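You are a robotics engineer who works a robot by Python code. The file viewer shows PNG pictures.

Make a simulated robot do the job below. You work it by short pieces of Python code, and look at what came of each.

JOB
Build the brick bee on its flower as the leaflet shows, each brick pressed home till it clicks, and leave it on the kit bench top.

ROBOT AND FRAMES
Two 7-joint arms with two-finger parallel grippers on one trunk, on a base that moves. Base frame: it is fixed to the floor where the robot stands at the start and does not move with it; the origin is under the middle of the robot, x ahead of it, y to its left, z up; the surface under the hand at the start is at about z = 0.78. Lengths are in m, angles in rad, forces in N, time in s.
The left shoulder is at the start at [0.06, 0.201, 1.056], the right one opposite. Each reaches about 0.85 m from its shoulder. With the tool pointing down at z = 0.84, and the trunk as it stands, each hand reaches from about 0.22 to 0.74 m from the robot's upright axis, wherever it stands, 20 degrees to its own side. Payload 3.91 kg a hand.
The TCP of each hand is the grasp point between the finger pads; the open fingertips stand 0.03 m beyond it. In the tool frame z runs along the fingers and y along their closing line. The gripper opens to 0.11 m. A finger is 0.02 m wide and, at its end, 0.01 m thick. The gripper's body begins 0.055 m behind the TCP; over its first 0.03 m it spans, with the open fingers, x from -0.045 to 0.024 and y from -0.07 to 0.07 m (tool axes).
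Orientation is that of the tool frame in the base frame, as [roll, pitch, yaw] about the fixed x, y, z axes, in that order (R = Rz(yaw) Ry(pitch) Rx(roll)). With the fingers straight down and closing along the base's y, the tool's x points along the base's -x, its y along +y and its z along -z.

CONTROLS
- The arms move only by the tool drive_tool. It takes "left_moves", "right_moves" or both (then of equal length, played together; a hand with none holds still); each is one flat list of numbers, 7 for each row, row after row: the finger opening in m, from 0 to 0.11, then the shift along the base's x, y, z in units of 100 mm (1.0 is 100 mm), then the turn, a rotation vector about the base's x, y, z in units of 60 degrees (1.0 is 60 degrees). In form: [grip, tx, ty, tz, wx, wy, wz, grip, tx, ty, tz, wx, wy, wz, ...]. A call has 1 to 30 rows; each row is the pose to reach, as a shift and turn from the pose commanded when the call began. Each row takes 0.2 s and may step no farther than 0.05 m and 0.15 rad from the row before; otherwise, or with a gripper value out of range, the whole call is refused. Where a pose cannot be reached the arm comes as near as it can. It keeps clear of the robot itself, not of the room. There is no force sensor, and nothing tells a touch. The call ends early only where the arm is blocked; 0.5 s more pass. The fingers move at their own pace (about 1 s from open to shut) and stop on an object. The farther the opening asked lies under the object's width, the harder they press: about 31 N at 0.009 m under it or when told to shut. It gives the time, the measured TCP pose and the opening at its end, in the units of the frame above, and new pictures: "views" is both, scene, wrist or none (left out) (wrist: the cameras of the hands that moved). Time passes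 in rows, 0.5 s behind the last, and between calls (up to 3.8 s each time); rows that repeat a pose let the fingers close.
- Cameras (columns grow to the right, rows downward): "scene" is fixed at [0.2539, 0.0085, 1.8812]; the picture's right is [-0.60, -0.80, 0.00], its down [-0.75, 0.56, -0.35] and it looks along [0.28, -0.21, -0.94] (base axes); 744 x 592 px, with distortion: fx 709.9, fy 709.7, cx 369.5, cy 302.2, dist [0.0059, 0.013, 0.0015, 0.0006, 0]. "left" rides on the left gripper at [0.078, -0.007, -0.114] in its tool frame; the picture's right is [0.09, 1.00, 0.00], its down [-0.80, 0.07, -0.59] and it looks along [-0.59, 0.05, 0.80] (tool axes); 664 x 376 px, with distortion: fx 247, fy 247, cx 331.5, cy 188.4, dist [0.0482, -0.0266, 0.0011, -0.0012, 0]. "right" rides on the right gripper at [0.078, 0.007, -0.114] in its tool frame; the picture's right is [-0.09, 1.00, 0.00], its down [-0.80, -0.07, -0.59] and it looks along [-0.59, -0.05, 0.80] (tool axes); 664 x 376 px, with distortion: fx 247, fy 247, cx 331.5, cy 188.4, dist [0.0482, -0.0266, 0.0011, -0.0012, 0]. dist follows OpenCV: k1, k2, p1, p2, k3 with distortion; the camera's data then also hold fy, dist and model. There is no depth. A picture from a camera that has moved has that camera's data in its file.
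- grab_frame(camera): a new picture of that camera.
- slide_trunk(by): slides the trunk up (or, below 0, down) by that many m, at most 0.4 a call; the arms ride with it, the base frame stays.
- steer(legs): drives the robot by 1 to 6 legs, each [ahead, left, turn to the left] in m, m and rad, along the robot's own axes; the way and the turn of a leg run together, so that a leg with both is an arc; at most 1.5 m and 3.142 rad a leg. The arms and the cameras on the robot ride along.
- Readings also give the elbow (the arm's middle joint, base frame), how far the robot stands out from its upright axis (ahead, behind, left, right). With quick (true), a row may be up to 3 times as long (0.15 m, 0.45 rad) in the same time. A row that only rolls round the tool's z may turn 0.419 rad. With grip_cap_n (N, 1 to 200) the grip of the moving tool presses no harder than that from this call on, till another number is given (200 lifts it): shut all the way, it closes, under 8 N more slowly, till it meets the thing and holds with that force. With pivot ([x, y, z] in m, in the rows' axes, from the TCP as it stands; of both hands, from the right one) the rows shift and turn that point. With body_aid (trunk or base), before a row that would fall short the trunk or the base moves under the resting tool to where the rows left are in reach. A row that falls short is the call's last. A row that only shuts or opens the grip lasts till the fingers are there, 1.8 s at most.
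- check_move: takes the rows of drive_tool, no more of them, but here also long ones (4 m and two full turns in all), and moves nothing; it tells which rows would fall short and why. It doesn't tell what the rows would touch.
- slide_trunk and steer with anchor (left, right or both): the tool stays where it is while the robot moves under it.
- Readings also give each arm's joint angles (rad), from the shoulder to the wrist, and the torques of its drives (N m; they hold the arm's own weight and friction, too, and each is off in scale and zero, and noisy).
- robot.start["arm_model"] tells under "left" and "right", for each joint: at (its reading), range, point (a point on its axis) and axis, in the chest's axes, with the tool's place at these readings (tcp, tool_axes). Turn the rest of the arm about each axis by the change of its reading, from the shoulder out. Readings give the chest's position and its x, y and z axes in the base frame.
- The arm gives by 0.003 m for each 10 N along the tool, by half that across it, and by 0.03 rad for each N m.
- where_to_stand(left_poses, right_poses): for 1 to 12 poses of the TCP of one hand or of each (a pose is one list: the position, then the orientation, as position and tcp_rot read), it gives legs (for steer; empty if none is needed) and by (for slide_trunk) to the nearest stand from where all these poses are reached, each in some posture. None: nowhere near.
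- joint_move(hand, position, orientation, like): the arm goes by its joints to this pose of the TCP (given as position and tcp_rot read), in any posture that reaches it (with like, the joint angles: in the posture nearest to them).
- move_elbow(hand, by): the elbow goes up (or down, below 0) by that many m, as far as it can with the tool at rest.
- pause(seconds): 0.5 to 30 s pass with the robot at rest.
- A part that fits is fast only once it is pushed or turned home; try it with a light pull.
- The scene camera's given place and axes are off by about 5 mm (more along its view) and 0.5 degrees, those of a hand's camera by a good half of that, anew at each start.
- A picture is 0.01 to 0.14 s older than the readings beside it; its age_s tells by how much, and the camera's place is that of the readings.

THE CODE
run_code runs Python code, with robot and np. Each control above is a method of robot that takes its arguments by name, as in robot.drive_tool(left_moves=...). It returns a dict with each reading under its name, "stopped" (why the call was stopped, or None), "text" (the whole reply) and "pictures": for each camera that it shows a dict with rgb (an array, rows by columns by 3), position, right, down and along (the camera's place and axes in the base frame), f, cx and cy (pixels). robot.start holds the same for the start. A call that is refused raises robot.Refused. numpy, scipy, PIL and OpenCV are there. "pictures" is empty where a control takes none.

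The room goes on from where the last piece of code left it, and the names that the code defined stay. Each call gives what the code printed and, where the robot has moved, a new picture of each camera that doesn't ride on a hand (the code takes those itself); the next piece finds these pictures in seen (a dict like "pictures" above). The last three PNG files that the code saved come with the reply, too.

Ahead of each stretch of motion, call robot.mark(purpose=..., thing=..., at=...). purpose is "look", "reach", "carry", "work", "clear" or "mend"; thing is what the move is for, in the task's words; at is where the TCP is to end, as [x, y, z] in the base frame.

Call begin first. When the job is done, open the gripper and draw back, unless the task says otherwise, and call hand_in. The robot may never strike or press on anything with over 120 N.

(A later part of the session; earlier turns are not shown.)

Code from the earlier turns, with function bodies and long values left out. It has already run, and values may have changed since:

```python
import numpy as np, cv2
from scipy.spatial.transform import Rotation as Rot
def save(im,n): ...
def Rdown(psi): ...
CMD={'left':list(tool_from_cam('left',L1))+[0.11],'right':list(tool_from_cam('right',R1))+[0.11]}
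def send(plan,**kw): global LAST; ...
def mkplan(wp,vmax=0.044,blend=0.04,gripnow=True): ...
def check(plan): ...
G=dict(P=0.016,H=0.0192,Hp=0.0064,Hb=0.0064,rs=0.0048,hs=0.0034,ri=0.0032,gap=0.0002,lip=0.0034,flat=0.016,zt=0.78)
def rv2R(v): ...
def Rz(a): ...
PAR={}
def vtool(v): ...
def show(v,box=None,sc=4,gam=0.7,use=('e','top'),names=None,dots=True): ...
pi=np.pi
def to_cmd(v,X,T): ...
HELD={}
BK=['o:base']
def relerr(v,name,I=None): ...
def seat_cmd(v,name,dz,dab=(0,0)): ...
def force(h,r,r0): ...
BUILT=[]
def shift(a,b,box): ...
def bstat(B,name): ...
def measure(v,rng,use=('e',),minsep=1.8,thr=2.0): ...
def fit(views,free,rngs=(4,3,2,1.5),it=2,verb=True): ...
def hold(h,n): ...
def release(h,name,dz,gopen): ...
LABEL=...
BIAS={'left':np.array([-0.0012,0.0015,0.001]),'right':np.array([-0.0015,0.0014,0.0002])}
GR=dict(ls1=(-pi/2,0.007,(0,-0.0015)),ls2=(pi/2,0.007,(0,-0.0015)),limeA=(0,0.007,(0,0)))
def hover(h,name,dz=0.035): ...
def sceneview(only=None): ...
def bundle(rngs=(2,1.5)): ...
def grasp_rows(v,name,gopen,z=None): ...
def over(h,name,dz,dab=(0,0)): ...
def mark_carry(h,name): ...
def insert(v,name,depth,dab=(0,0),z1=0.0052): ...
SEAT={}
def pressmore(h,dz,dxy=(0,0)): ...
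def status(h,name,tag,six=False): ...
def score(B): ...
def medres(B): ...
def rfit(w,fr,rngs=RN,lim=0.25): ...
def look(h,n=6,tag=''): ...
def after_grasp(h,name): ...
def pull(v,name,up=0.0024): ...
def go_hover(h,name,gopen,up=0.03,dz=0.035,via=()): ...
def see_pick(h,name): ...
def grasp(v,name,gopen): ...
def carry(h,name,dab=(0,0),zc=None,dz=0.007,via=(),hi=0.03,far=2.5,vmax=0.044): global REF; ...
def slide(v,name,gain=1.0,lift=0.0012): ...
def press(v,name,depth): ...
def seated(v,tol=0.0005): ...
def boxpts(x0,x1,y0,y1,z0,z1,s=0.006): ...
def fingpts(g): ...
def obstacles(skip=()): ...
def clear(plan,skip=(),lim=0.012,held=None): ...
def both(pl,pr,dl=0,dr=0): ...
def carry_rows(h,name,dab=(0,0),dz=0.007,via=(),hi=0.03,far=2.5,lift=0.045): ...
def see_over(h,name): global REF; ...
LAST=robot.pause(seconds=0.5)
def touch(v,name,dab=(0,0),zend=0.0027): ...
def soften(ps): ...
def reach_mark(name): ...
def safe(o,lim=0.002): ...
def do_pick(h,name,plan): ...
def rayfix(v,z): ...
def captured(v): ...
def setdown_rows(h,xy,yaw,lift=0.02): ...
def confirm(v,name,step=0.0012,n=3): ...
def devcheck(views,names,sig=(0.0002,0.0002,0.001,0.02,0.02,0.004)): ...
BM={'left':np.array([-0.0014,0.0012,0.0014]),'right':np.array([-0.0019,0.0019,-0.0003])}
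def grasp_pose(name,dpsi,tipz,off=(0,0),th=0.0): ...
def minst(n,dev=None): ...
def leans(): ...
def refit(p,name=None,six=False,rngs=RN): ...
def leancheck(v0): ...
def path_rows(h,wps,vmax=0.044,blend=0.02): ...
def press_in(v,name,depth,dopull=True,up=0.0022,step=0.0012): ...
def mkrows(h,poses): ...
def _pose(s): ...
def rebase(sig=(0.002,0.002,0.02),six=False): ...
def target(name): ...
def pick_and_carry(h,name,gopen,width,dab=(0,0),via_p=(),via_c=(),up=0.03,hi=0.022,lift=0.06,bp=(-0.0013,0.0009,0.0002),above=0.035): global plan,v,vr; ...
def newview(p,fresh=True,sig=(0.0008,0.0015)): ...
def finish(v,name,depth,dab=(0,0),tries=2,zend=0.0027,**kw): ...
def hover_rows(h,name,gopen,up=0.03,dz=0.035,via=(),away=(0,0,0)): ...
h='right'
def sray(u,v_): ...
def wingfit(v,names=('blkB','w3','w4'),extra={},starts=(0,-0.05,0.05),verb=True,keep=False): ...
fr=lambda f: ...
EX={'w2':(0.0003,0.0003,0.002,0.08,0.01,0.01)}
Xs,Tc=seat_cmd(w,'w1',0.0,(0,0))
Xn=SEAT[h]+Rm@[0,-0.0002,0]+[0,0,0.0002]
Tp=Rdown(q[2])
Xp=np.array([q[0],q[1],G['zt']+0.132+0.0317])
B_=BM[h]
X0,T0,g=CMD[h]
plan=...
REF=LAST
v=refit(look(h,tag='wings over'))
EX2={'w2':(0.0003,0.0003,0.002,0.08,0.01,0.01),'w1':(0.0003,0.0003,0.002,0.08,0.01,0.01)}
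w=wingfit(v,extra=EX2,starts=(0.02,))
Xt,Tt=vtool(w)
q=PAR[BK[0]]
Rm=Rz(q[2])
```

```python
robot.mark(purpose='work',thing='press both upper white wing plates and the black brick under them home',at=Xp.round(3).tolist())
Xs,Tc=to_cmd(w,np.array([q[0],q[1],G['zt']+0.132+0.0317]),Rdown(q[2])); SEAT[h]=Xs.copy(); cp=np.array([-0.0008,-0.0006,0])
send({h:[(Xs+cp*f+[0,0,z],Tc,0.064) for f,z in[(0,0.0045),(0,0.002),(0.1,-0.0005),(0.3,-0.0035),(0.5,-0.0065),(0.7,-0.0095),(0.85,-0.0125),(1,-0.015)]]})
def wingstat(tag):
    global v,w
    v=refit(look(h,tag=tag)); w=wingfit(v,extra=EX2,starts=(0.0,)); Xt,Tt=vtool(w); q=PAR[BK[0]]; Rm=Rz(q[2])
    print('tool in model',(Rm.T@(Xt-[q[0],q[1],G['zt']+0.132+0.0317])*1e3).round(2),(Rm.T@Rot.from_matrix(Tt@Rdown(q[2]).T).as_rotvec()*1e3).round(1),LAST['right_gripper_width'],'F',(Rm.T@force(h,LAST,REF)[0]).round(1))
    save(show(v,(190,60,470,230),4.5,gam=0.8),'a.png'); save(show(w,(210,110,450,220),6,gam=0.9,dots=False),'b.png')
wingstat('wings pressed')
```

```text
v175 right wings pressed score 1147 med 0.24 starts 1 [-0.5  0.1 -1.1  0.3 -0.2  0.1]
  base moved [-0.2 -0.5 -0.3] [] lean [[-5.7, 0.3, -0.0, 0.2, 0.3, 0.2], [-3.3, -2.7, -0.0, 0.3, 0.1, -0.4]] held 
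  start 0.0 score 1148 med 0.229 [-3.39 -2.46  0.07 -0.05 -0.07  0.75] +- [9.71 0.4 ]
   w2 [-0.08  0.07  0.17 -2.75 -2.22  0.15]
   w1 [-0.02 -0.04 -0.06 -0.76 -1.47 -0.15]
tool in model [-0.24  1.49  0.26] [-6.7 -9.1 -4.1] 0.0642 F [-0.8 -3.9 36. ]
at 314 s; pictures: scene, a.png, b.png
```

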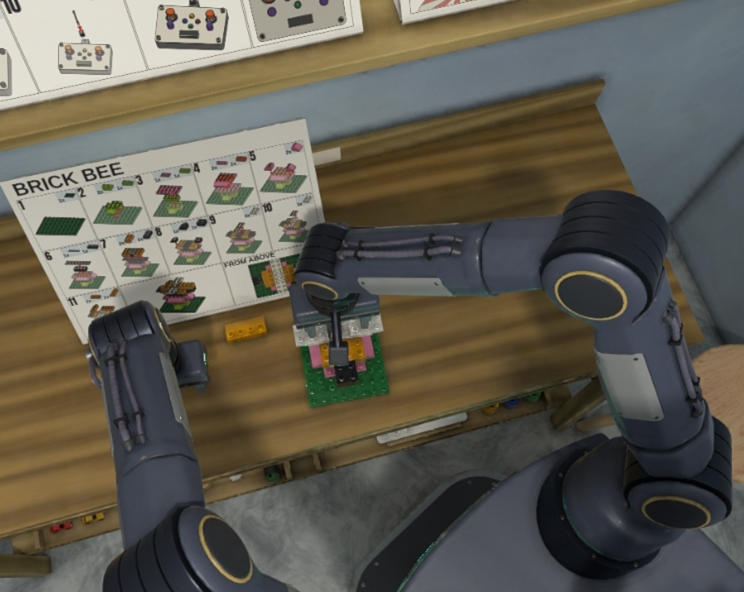

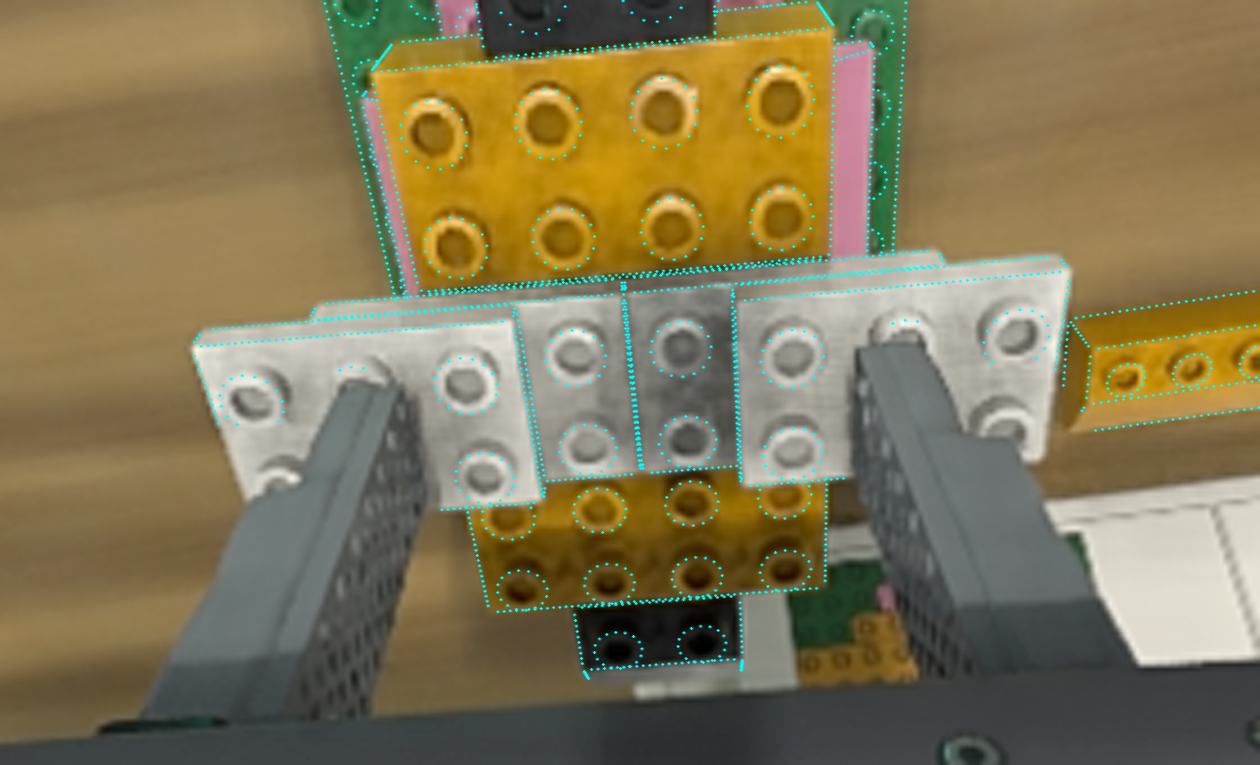

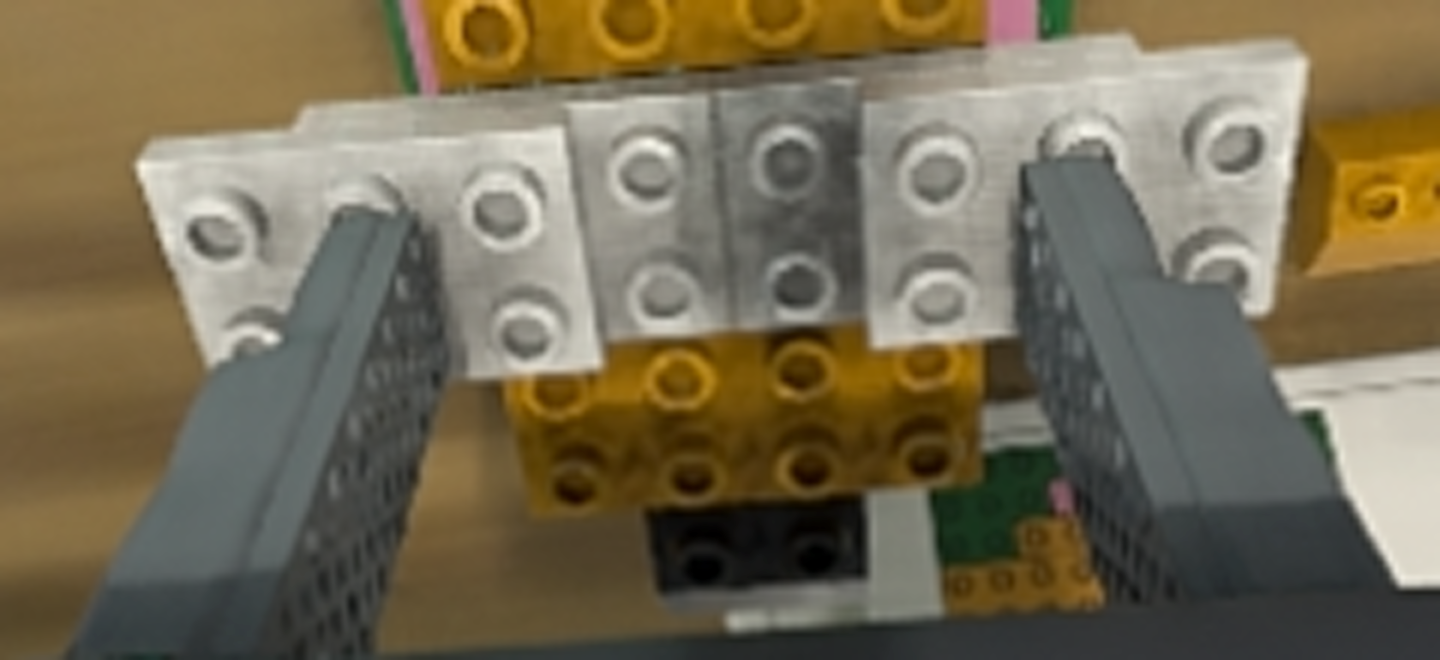

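```python
v_a=v; X0,T0,g=CMD[h]; T1=rv2R(Rm@[-0.005,0,0])@T0
send({h:[(X0+[0,0,-0.00125]+Rm@[0,-0.0003,0],T1,g),(X0+[0,0,-0.0025]+Rm@[0,-0.0006,0],T1,g)]})
wingstat('wings confirm')
for nm,box in[('w1',(232,128,262,160)),('w1in',(285,135,305,172)),('mid',(308,122,352,168)),('w2in',(354,122,376,168)),('w2',(402,114,430,150)),('yelB',(280,70,372,118))]:
    print(nm,shift(v_a,v,box))
```

```text
v176 right wings confirm score 1158 med 0.24 starts 1 [-0.6  0.1 -1.1  0.3 -0.2  0.1]
  base moved [-0.1  0.   0.1] [] lean [[-5.1, 0.5, -0.0, 0.2, 0.3, 0.4], [-3.0, -2.5, -0.0, 0.3, 0.1, -0.4]] held 
  start 0.0 score 1149 med 0.224 [-2.64 -2.33  0.09 -0.05 -0.06  0.69] +- [9.67 0.4 ]
   w2 [-0.09  0.08  0.12  0.29 -1.94  0.05]
   w1 [-0.03 -0.04 -0.08 -0.18 -1.26 -0.45]
tool in model [-0.14  1.34  0.18] [-6.2 -8.2 -4.1] 0.0642 F [-2.9 -4.1 43.9]
w1 (array([ 0.03, -0.01], dtype=float32), 0.99)
w1in (array([0.01, 0.06], dtype=float32), 0.99)
mid (array([0.06, 0.07], dtype=float32), 0.98)
w2in (array([-0.  , -0.02], dtype=float32), 0.99)
w2 (array([0.06, 0.08], dtype=float32), 0.99)
yelB (array([0.07, 0.  ], dtype=float32), 0.99)
at 314 s; pictures: scene, a.png, b.png
```

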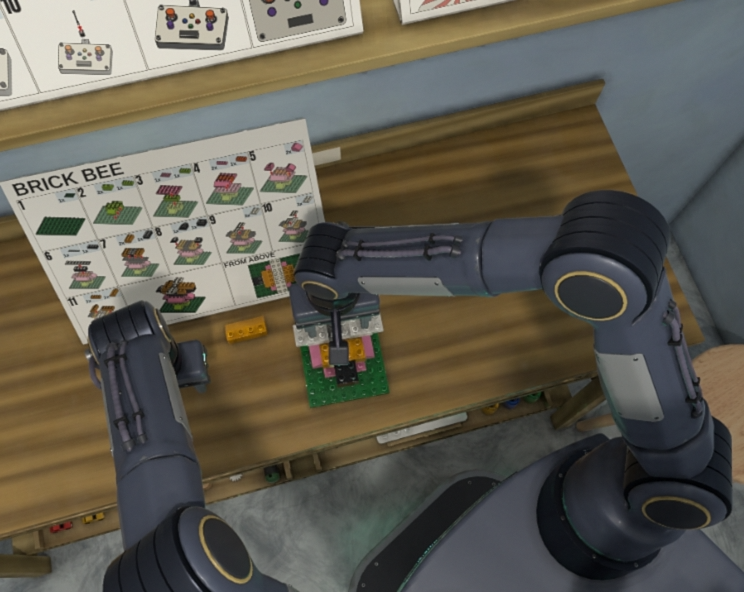

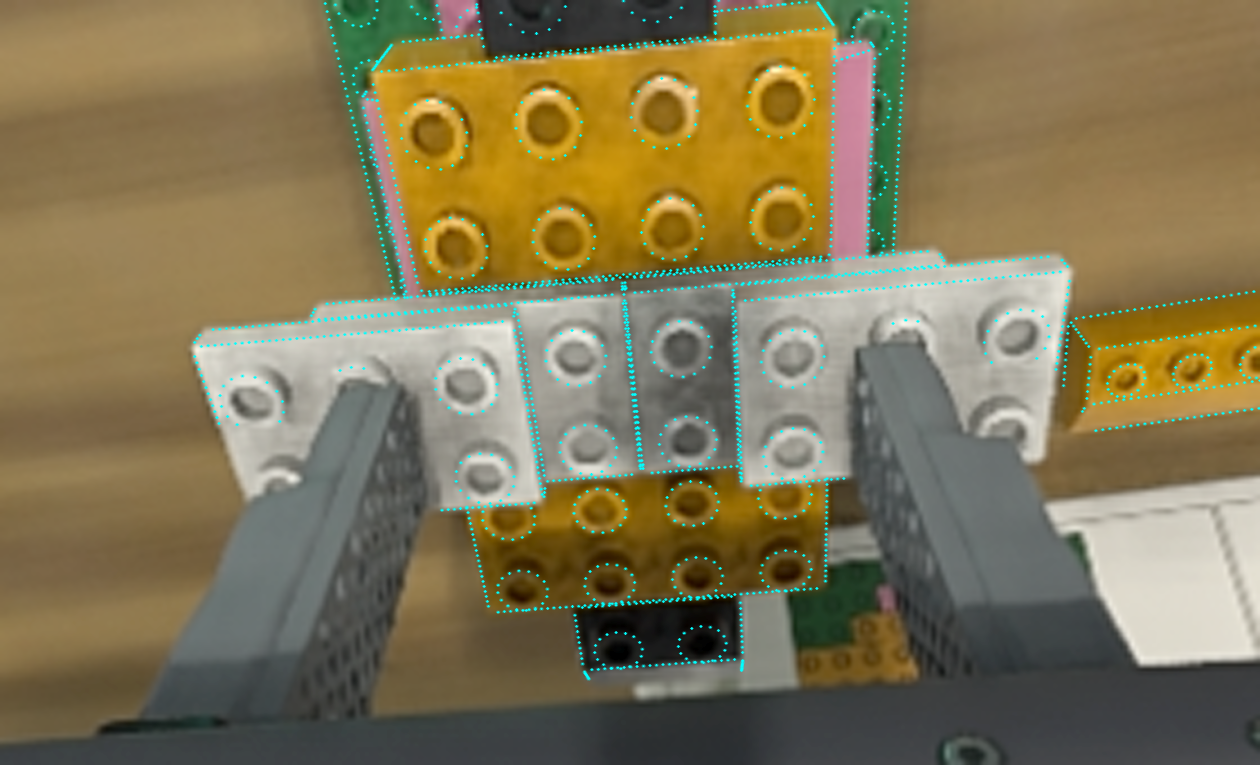

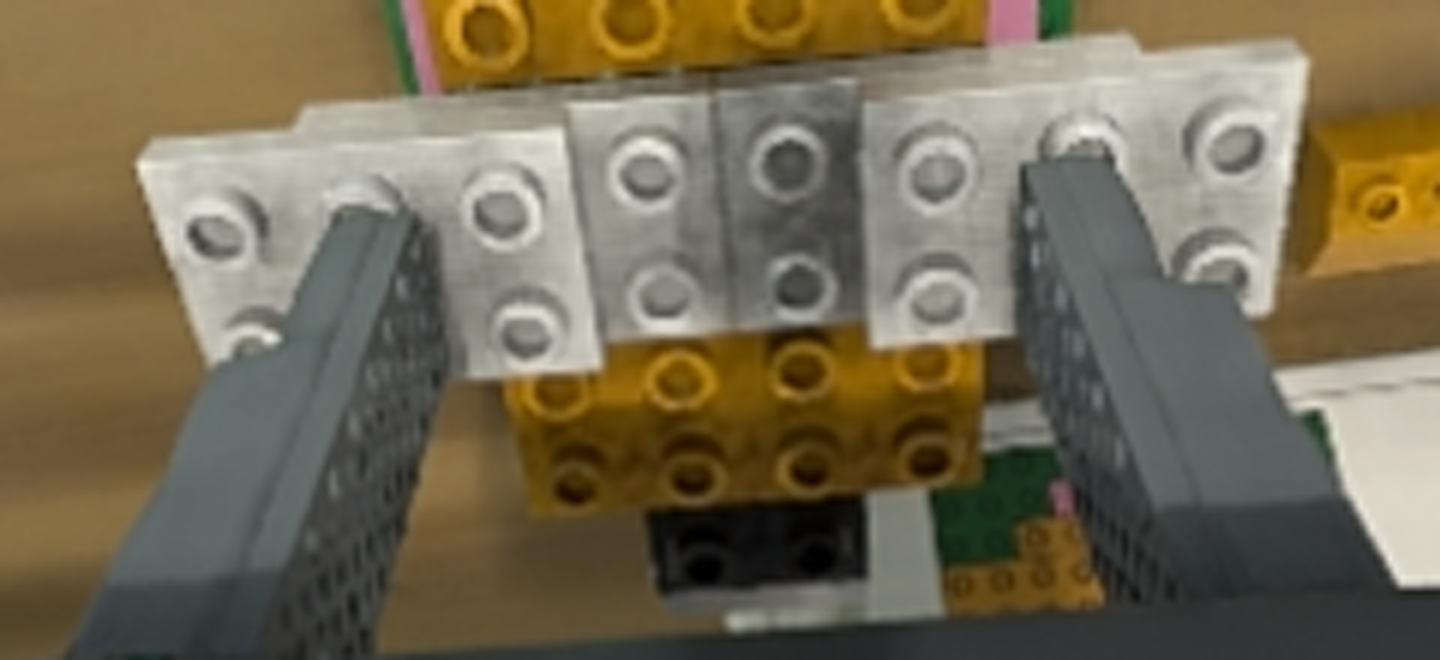

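```python
GR['yelC']=(0,0.0088,(0,0)); GR['yelS']=(pi/2,0.007,(0,-0.001)); print(LABEL['yelC'],LABEL['yelS'])
BIAS[h]=np.array([-0.0013,0.0009,0.0002])
X0,T0,g=CMD[h]; Xu=SEAT[h]+[0,0.0005,0.0]; X,T=hover(h,'yelC',0.0)
keep=[np.copy(a) for a in CMD[h]]; CMD[h]=[Xu,T0,g]
ps=mkplan({h:[(Xu+[0,0,0.022],T0,g),(np.array([0.47,-0.31,0.955]),Rdown(np.radians(-28)),0.046),(np.r_[X[:2]+[0.004,0.01],X[2]+0.05],T,0.046),(X,T,0.046)]},blend=0.02)[h]
CMD[h]=[keep[0],keep[1],float(keep[2])]
plan={h:[(X0+(Xu-X0)*0.5,T0,g),(Xu,T0,g)]+ps[:-1]+[(X+[0,0,0.001],T,0.046),(X,T,0.046)]}
o=clear(plan,lim=0.02); c=check(plan); print(np.array([np.r_[r[0],r[2]] for r in plan[h]]).round(3))
s=look('scene')
```

```text
the yellow 2x4 brick (step 11) the yellow slope (step 11)
  near: {'r:fing-blkP': '19.1@1/20', 'r:fing-blkB': '0.1@1/20', 'r:fing-yelA': '5.7@1/20', 'r:fing-yelB': '6.4@1/20', 'r:fing-w4': '-4.0@1/20', 'r:fing-w3': '-3.8@1/20', 'r:fing-w2': '-4.7@1/20', 'r:fing-w1': '-4.9@1/20', 'r:fing-yelC': '3.8@18/20', 'r:fing-bench': '8.8@20/20'}
  hands gap 0.123
every row is in reach
[[ 0.544 -0.16   0.933  0.064]
 [ 0.544 -0.159  0.942  0.064]
 [ 0.544 -0.159  0.953  0.064]
 [ 0.538 -0.173  0.963  0.046]
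 [ 0.519 -0.211  0.961  0.046]
 [ 0.5   -0.25   0.959  0.046]
 [ 0.481 -0.289  0.956  0.046]
 [ 0.463 -0.327  0.95   0.046]
 [ 0.446 -0.365  0.94   0.046]
 [ 0.429 -0.404  0.929  0.046]
 [ 0.412 -0.442  0.918  0.046]
 [ 0.396 -0.481  0.908  0.046]
 [ 0.379 -0.519  0.897  0.046]
 [ 0.362 -0.557  0.887  0.046]
 [ 0.345 -0.596  0.876  0.046]
 [ 0.332 -0.626  0.862  0.046]
 [ 0.329 -0.634  0.839  0.046]
 [ 0.328 -0.637  0.822  0.046]
 [ 0.327 -0.638  0.818  0.046]
 [ 0.327 -0.638  0.817  0.046]]
at 314 s; pictures: scene
```

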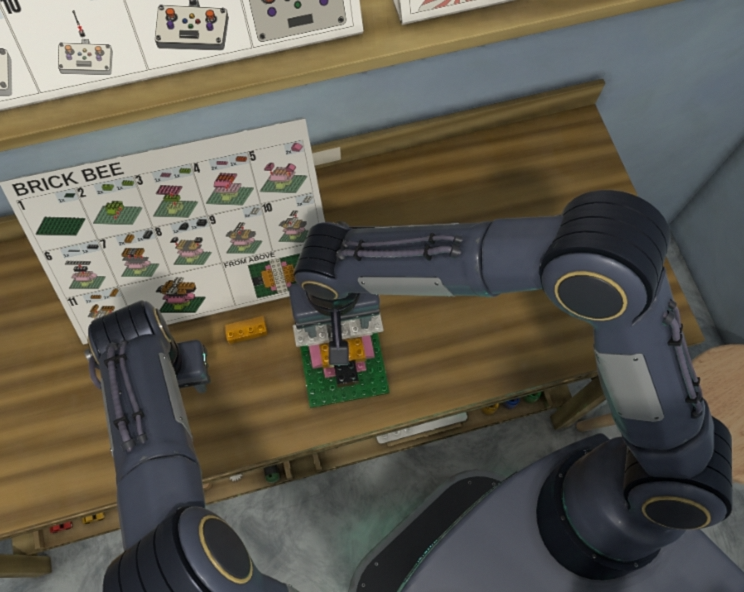

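```python
CMD[h]=[Xu,T0,g]
ps=mkplan({h:[(Xu+[0,0,0.022],T0,g),(np.array([0.47,-0.31,0.955]),Rdown(np.radians(-28)),0.046),(np.r_[X[:2]+[0.0,0.001],X[2]+0.055],T,0.046),(X,T,0.046)]},blend=0.02)[h]
CMD[h]=[keep[0],keep[1],float(keep[2])]
plan={h:[(X0+(Xu-X0)*0.5,T0,g),(Xu,T0,g)]+ps[:-1]+[(X+[0,0,0.001],T,0.046),(X,T,0.046)]}
o=clear(plan,lim=0.012); c=check(plan)
assert o[('right','fing','yelC')][0]>0.005 and 'every row' in c['text']
vr=do_pick(h,'yelC',plan); save(show(vr,(220,50,440,230),5.5),'a.png')
```

```text
near: {'r:fing-blkB': '0.1@1/21', 'r:fing-yelA': '5.7@1/21', 'r:fing-yelB': '6.4@1/21', 'r:fing-w4': '-4.0@1/21', 'r:fing-w3': '-3.8@1/21', 'r:fing-w2': '-4.7@1/21', 'r:fing-w1': '-4.9@1/21', 'r:fing-yelC': '6.9@18/21', 'r:fing-bench': '8.8@21/21'}
  hands gap 0.123
every row is in reach
v177 right yelC held score 0 med 0.20 starts 1 [-0.  0.  0. -0. -0. -0.]
  g 0.0304 held [0.29, -0.22, 38.51, -0.1, 0.73, -1.83] true-cmd [-3.57  0.91 -0.04]
at 320 s; pictures: scene, a.png
```

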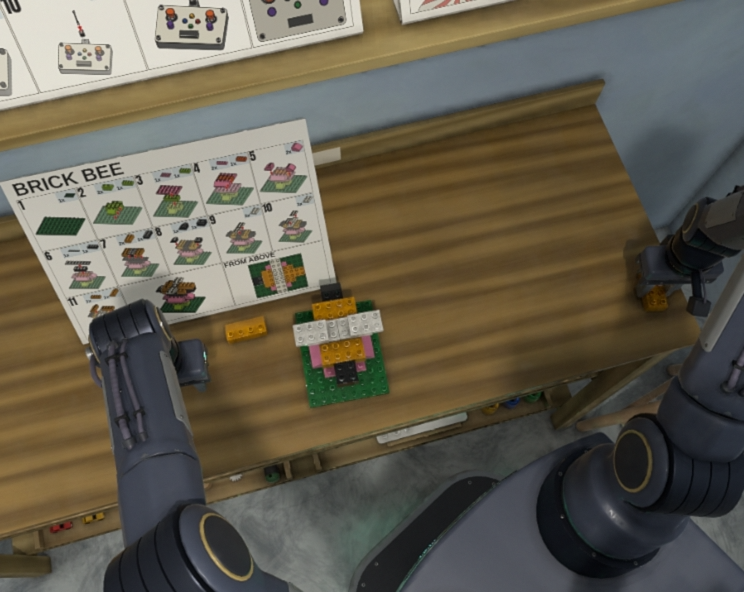

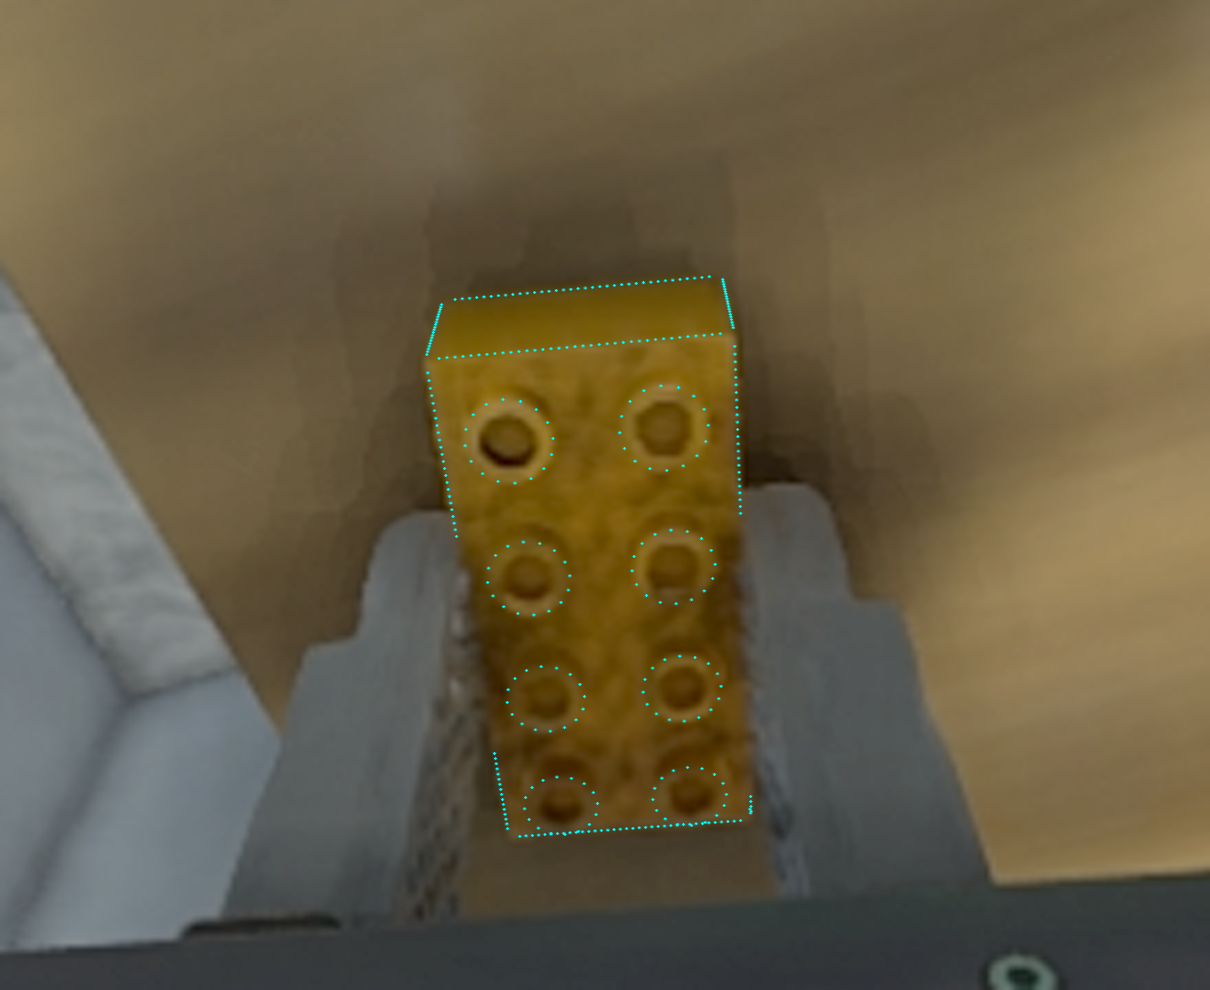

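```python
BIAS[h]=np.array([-0.0016,0.0008,0.0001])
plan={h:soften(carry_rows(h,'yelC',(-0.0024,0),hi=0.024,lift=0.05,via=[((0.445,-0.28),0.75)]))}
o=clear(plan,lim=0.015); c=check(plan); print(np.array([r[0] for r in plan[h]]).round(3))
assert safe(o) and 'every row' in c['text']
mark_carry(h,'yelC'); send(plan); v=see_over(h,'yelC'); save(show(v,(180,0,480,230),4.4,gam=0.7),'a.png')
```

```text
near: {'r:fing-bench': '12.4@1/20', 'r:held-bench': '3.8@1/20', 'r:held-w1': '2.8@20/20', 'r:held-w3': '2.8@20/20', 'r:held-w4': '2.8@20/20', 'r:held-w2': '2.8@20/20', 'r:held-blkB': '3.1@20/20', 'r:held-yelB': '3.0@20/20', 'r:held-blk22': '3.0@20/20', 'r:fing-yelB': '11.5@20/20', 'r:fing-blk22': '11.5@20/20'}
  hands gap 0.123
every row is in reach
[[ 0.327 -0.638  0.828]
 [ 0.327 -0.638  0.855]
 [ 0.337 -0.61   0.874]
 [ 0.35  -0.569  0.884]
 [ 0.363 -0.529  0.894]
 [ 0.377 -0.488  0.904]
 [ 0.39  -0.448  0.914]
 [ 0.403 -0.407  0.924]
 [ 0.417 -0.367  0.935]
 [ 0.43  -0.326  0.945]
 [ 0.443 -0.286  0.954]
 [ 0.458 -0.244  0.956]
 [ 0.472 -0.203  0.956]
 [ 0.485 -0.166  0.956]
 [ 0.494 -0.14   0.956]
 [ 0.498 -0.136  0.944]
 [ 0.499 -0.137  0.941]
 [ 0.499 -0.137  0.94 ]
 [ 0.499 -0.137  0.939]
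 [ 0.499 -0.137  0.939]]
v178 right yelC over score 536 med 0.20 starts 1 [ 0.5  0.4 -0.2  0.5 -0.4  0.1]
  base moved [ 0.1  0.2 -0.9] [] lean [[-4.6, 1.4, 0.0, -0.0, 0.4, -0.0], [-2.3, 0.7, 0.0, 0.1, 0.1, -0.8]] held [0.4, -0.2, 38.5, -0.2, 2.6, -1.3]
yelC rel. to seat (a,b,z) mm [-3.21  1.25  6.85] mrad [-1.   1.7  3.9]
  true-cmd [-1.74  2.61  0.12]
at 324 s; pictures: scene, a.png
```

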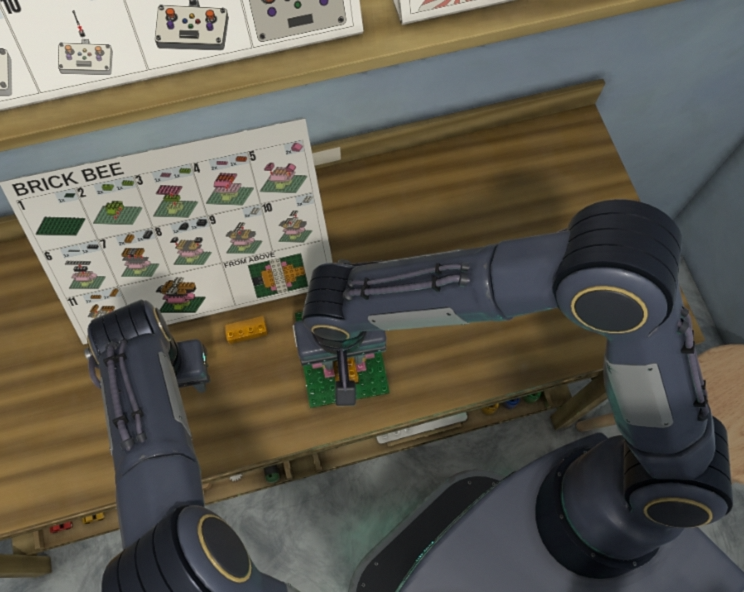

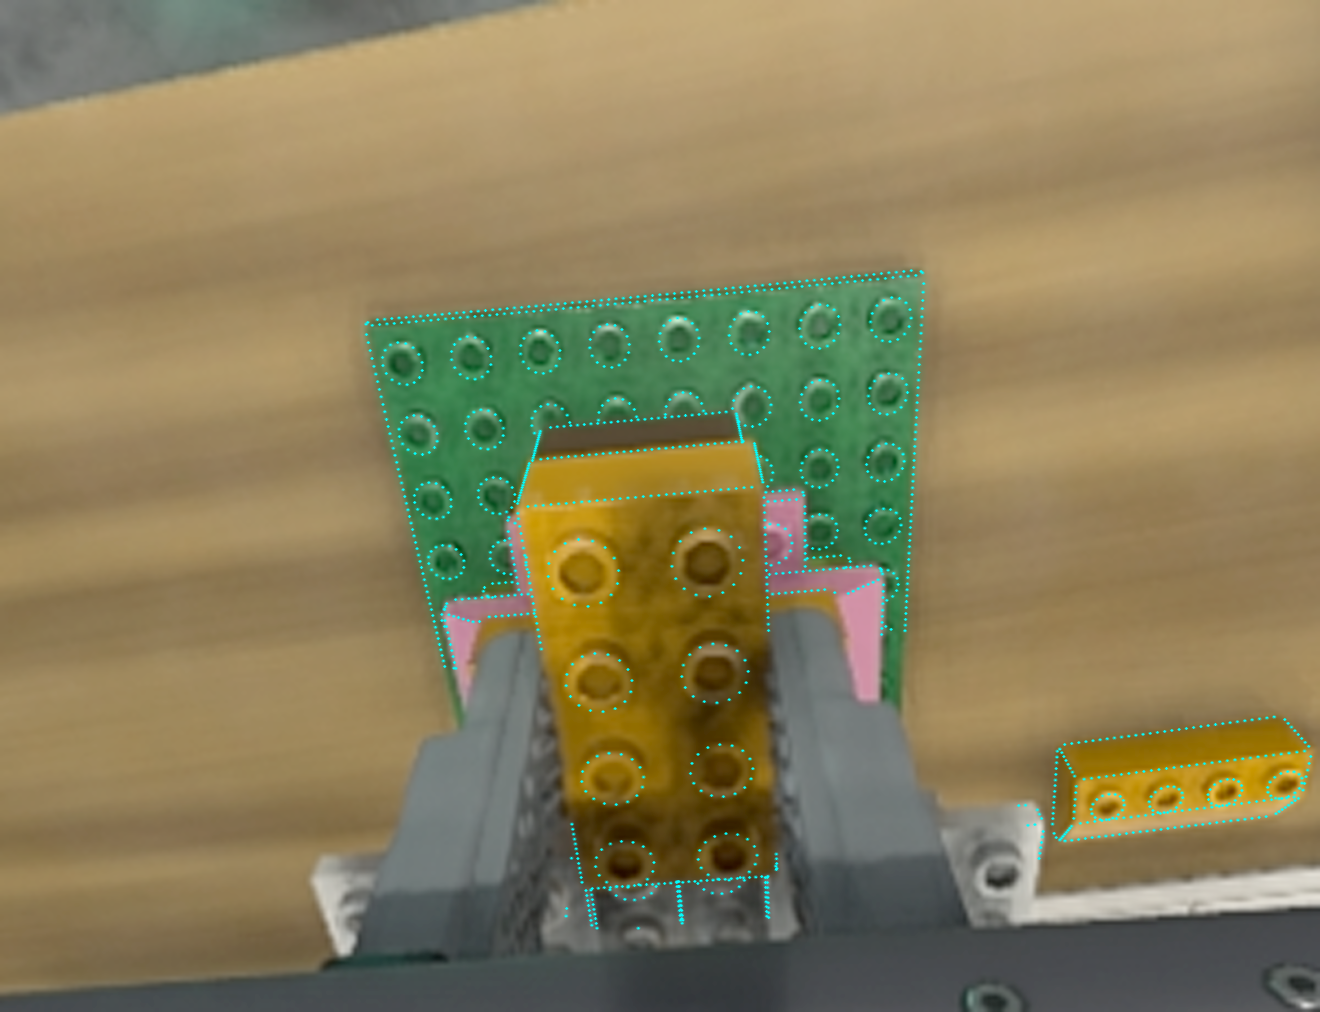

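```python
v=touch(v,'yelC',(0,0),0.0027); print(captured(v)); save(show(v,(220,60,440,230),5.5,gam=0.7),'a.png'); v_t=v
```

```text
v179 right yelC touch score 556 med 0.21 starts 1 [ 0.7 -0.3 -1.3  0.4 -0.5 -0.2]
  base moved [ 0.3 -0.2  1.2] [] lean [[-5.5, 1.7, 0.0, 0.0, 0.4, 0.2], [-2.6, 0.5, 0.0, 0.1, 0.1, -0.8]] held [0.3, -0.2, 38.6, -0.1, 2.6, -1.1]
yelC rel. to seat (a,b,z) mm [ 0.05 -0.05  3.63] mrad [-1.1  2.2 -3.5]
over-command mm [0.3 1.6 1. ] F [ 0.9 -0.3  2. ]
  lateral if captured [ 0.04 -0.05]
True
at 326 s; pictures: scene, a.png
```

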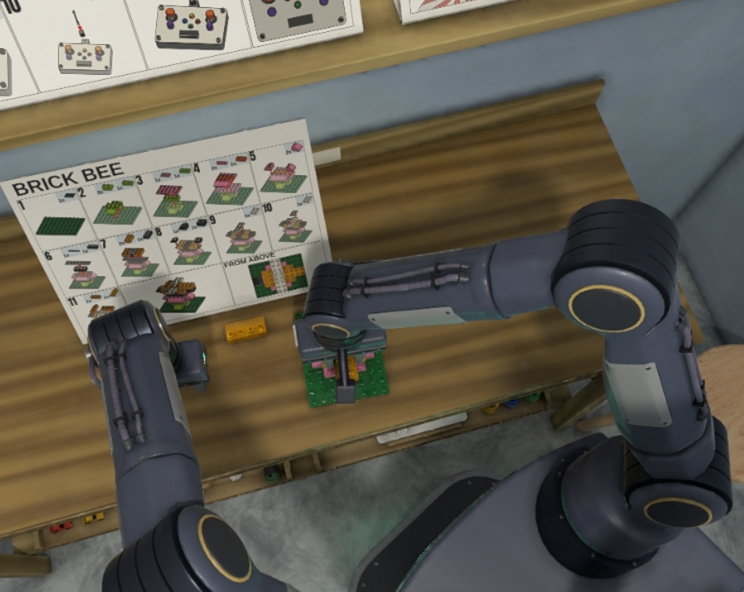

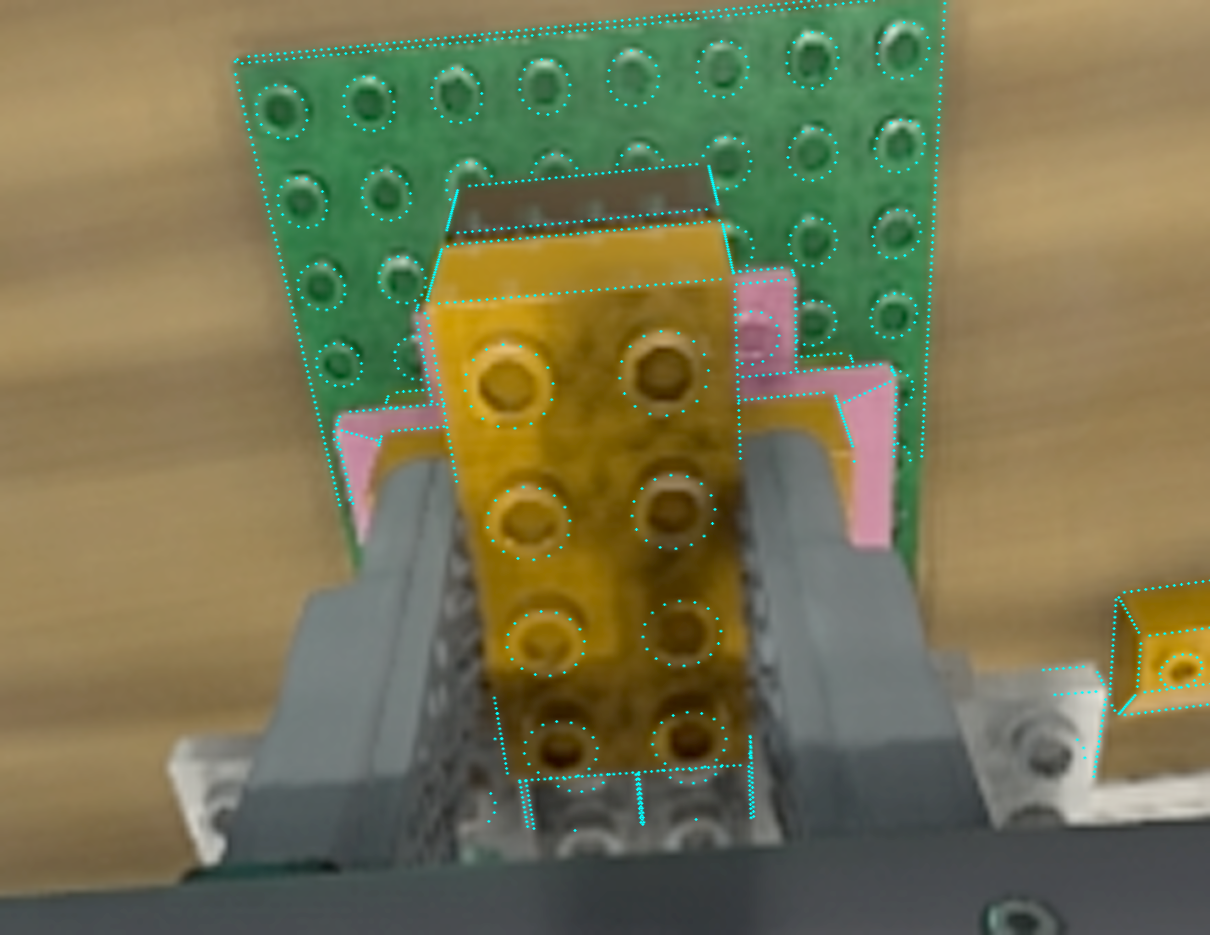

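```python
Rm=Rz(PAR[BK[0]][2]); X0,T0,g=CMD[h]; Xs=SEAT[h]
send({h:[(Xs+Rm@[0.0015*f,-0.001*f,0]+[0,0,z],T0,g) for f,z in[(0.1,0.0003),(0.3,-0.002),(0.55,-0.0045),(0.75,-0.007),(0.9,-0.0095),(1,-0.012)]]})
v=status(h,'yelC','pressed'); print('F model',(Rm.T@force(h,LAST,REF)[0]).round(1),rayfix(v,0)*1e3); devcheck([v],['blk22','yelB']); save(show(v,(220,60,440,230),5.5,gam=0.7),'a.png')
```

```text
v180 right yelC pressed score 560 med 0.20 starts 1 [ 0.1  2.2 -0.6  0.9 -0.   0.5]
  base moved [-0.3 -0.  -1.6] [] lean [[-5.4, -0.3, 0.0, -0.1, 0.4, -0.2], [-2.7, -0.1, -0.0, 0.0, 0.1, -1.4]] held [0.3, -0.2, 38.5, -0.2, 1.0, -0.4]
yelC rel. to seat (a,b,z) mm [0.1  0.1  0.04] mrad [ 2.  -3.1 -2.8]
over-command mm [-1.4  3.5 11.9] F [-4.8 -0.7 29.4]
F model [-4.  -2.7 29.4] [0.12280323 0.09546582 0.        ]
   blk22 [-0.03  0.05 -0.26 -4.69  6.84 -0.24] +- [ 0.75 18.51 11.02]
   yelB [  0.02   0.16   0.2  -11.55   0.79  -0.49] +- [ 0.62 14.35 19.13]
   med 0.201
at 327 s; pictures: scene, a.png
```

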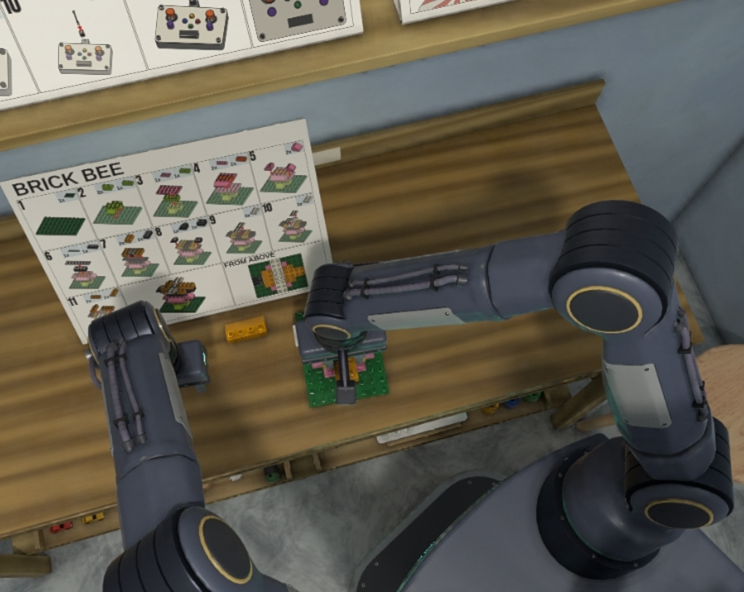

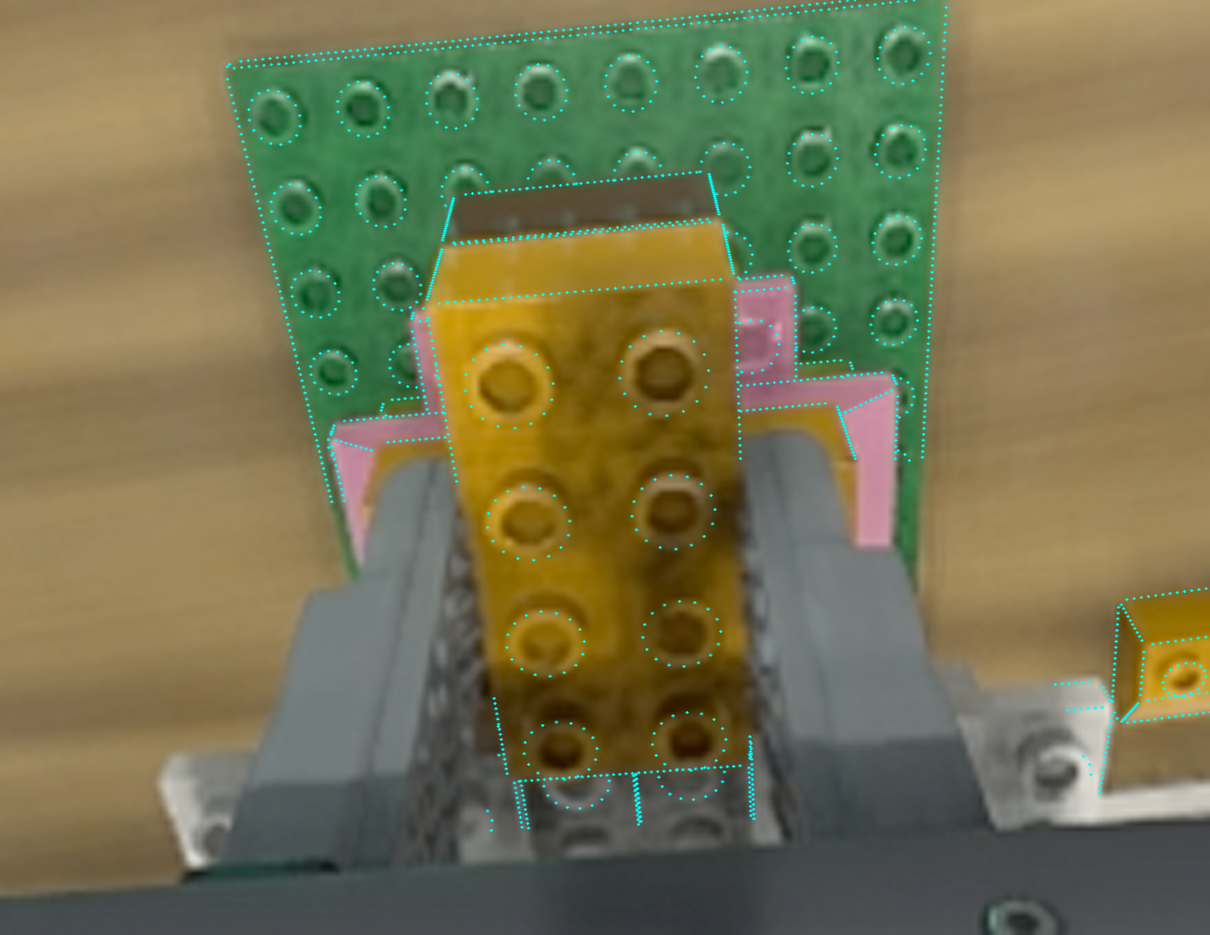

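```python
v_p=v; d=Rm@[0.0004,0,0]; pressmore(h,0.0014,d[:2]); v=status(h,'yelC','confirm')
for nm,box in[('blk22',(300,88,356,100)),('base',(270,72,385,88)),('yelB',(354,132,376,140)),('w2',(400,184,424,208))]: print(nm,shift(v_p,v,box))
dz=v['err'][0][2]-v_p['err'][0][2]; print('dz',dz*1e3)
if abs(dz)<0.00015:
    X0,T0,g=CMD[h]; Xn=SEAT[h]+[0,0,0.0014]; z0=vtool(v)[0][2]
    send({h:[(X0+(Xn-X0)*f,T0,g) for f in(0.35,0.7,1.0)]})
    w=refit(look(h,tag='yelC pull'),'yelC',six=True); print('rose',(vtool(w)[0][2]-z0)*1e3); save(show(w,(220,60,440,230),5.5,gam=0.7),'a.png')
```

```text
v181 right yelC confirm score 577 med 0.20 starts 1 [ 0.1  2.2 -0.5  0.9 -0.1  0.5]
  base moved [-0.  -0.  -0.3] [] lean [[-5.3, 0.0, -0.0, -0.1, 0.4, -0.3], [-2.7, 0.1, -0.0, 0.0, 0.1, -1.6]] held [0.3, -0.2, 38.5, 0.3, 1.3, -0.2]
yelC rel. to seat (a,b,z) mm [ 0.05  0.2  -0.32] mrad [ 0.7 -4.2 -0.9]
over-command mm [-1.7  3.7 12.9] F [-6.4 -0.5 32.1]
blk22 (array([ 0.12, -0.08], dtype=float32), 0.93)
base (array([ 0.12, -0.09], dtype=float32), 0.92)
yelB (array([-0.06,  0.28], dtype=float32), 0.98)
w2 (array([-0.1 ,  0.34], dtype=float32), 0.95)
dz -0.3516075393285023
at 328 s; pictures: scene
```

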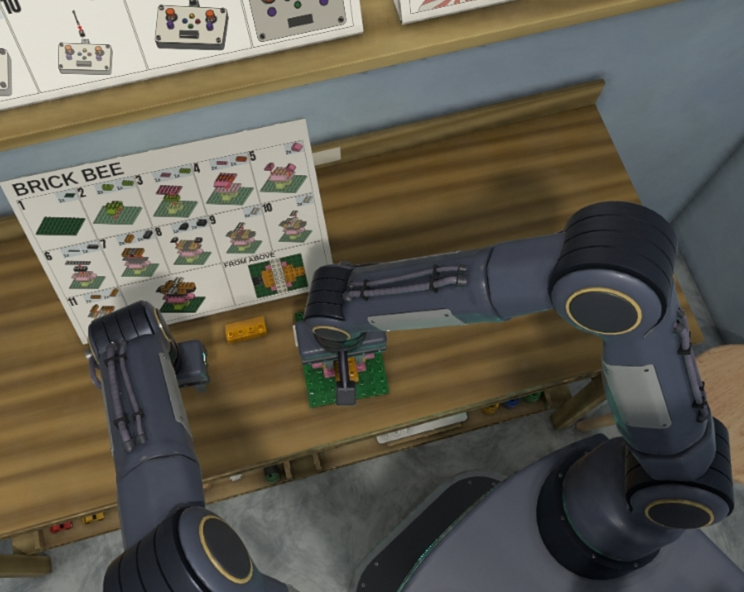

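```python
v_p2=v; d=Rm@[0.0003,0,0]; pressmore(h,0.0014,d[:2]); v=status(h,'yelC','confirm2')
for nm,box in[('blk22',(300,88,356,100)),('base',(270,72,385,88)),('yelB',(354,132,376,140)),('w2',(400,184,424,208)),('w1',(246,194,266,216)),('p4',(372,124,386,156)),('own',(302,120,350,165))]: print(nm,shift(v_p2,v,box),shift(v_t,v,box))
print('dz',(v['err'][0][2]-v_p2['err'][0][2])*1e3); devcheck([v],['blk22','yelB','w2']); save(show(v,(220,60,440,230),5.5,gam=0.7),'a.png')
```

```text
v182 right yelC confirm2 score 578 med 0.20 starts 1 [ 0.4  0.1 -0.1  0.4 -0.2  0. ]
  base moved [ 0.2  0.2 -0. ] [] lean [[-5.8, 0.2, -0.0, -0.1, 0.3, -0.4], [-3.0, 0.2, -0.0, 0.0, 0.1, -1.8]] held [0.3, -0.2, 38.5, 0.2, 1.0, -0.3]
yelC rel. to seat (a,b,z) mm [ 0.06  0.23 -0.4 ] mrad [ 1.3 -4.1 -0.5]
over-command mm [-1.8  4.2 14.2] F [-6.8 -0.9 34.6]
blk22 (array([-0.19,  0.1 ], dtype=float32), 0.97) None
base (array([-0.2 ,  0.08], dtype=float32), 0.92) None
yelB (array([-0.05,  0.04], dtype=float32), 0.99) (array([0.08, 1.67], dtype=float32), 0.95)
w2 (array([-0., -0.], dtype=float32), 0.98) (array([0.81, 2.97], dtype=float32), 0.89)
w1 (array([-0.1 ,  0.13], dtype=float32), 0.97) None
p4 (array([-0.1 ,  0.06], dtype=float32), 0.99) (array([0.09, 1.62], dtype=float32), 0.95)
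own (array([ 0.01, -0.01], dtype=float32), 0.99) (array([ 0.22, -0.06], dtype=float32), 0.96)
dz -0.08584740638495347
   blk22 [-0.02  0.12 -0.33 -9.8   6.61 -0.68] +- [ 0.75 17.52 10.43]
   yelB [ 0.04  0.09 -0.   -7.63  3.84 -0.09] +- [ 0.62 14.72 19.19]
   w2 [-0.03  0.09  0.26 -2.18 -0.77 -0.08] +- [ 0.78 19.47 19.67]
   med 0.203
at 329 s; pictures: scene, a.png
```

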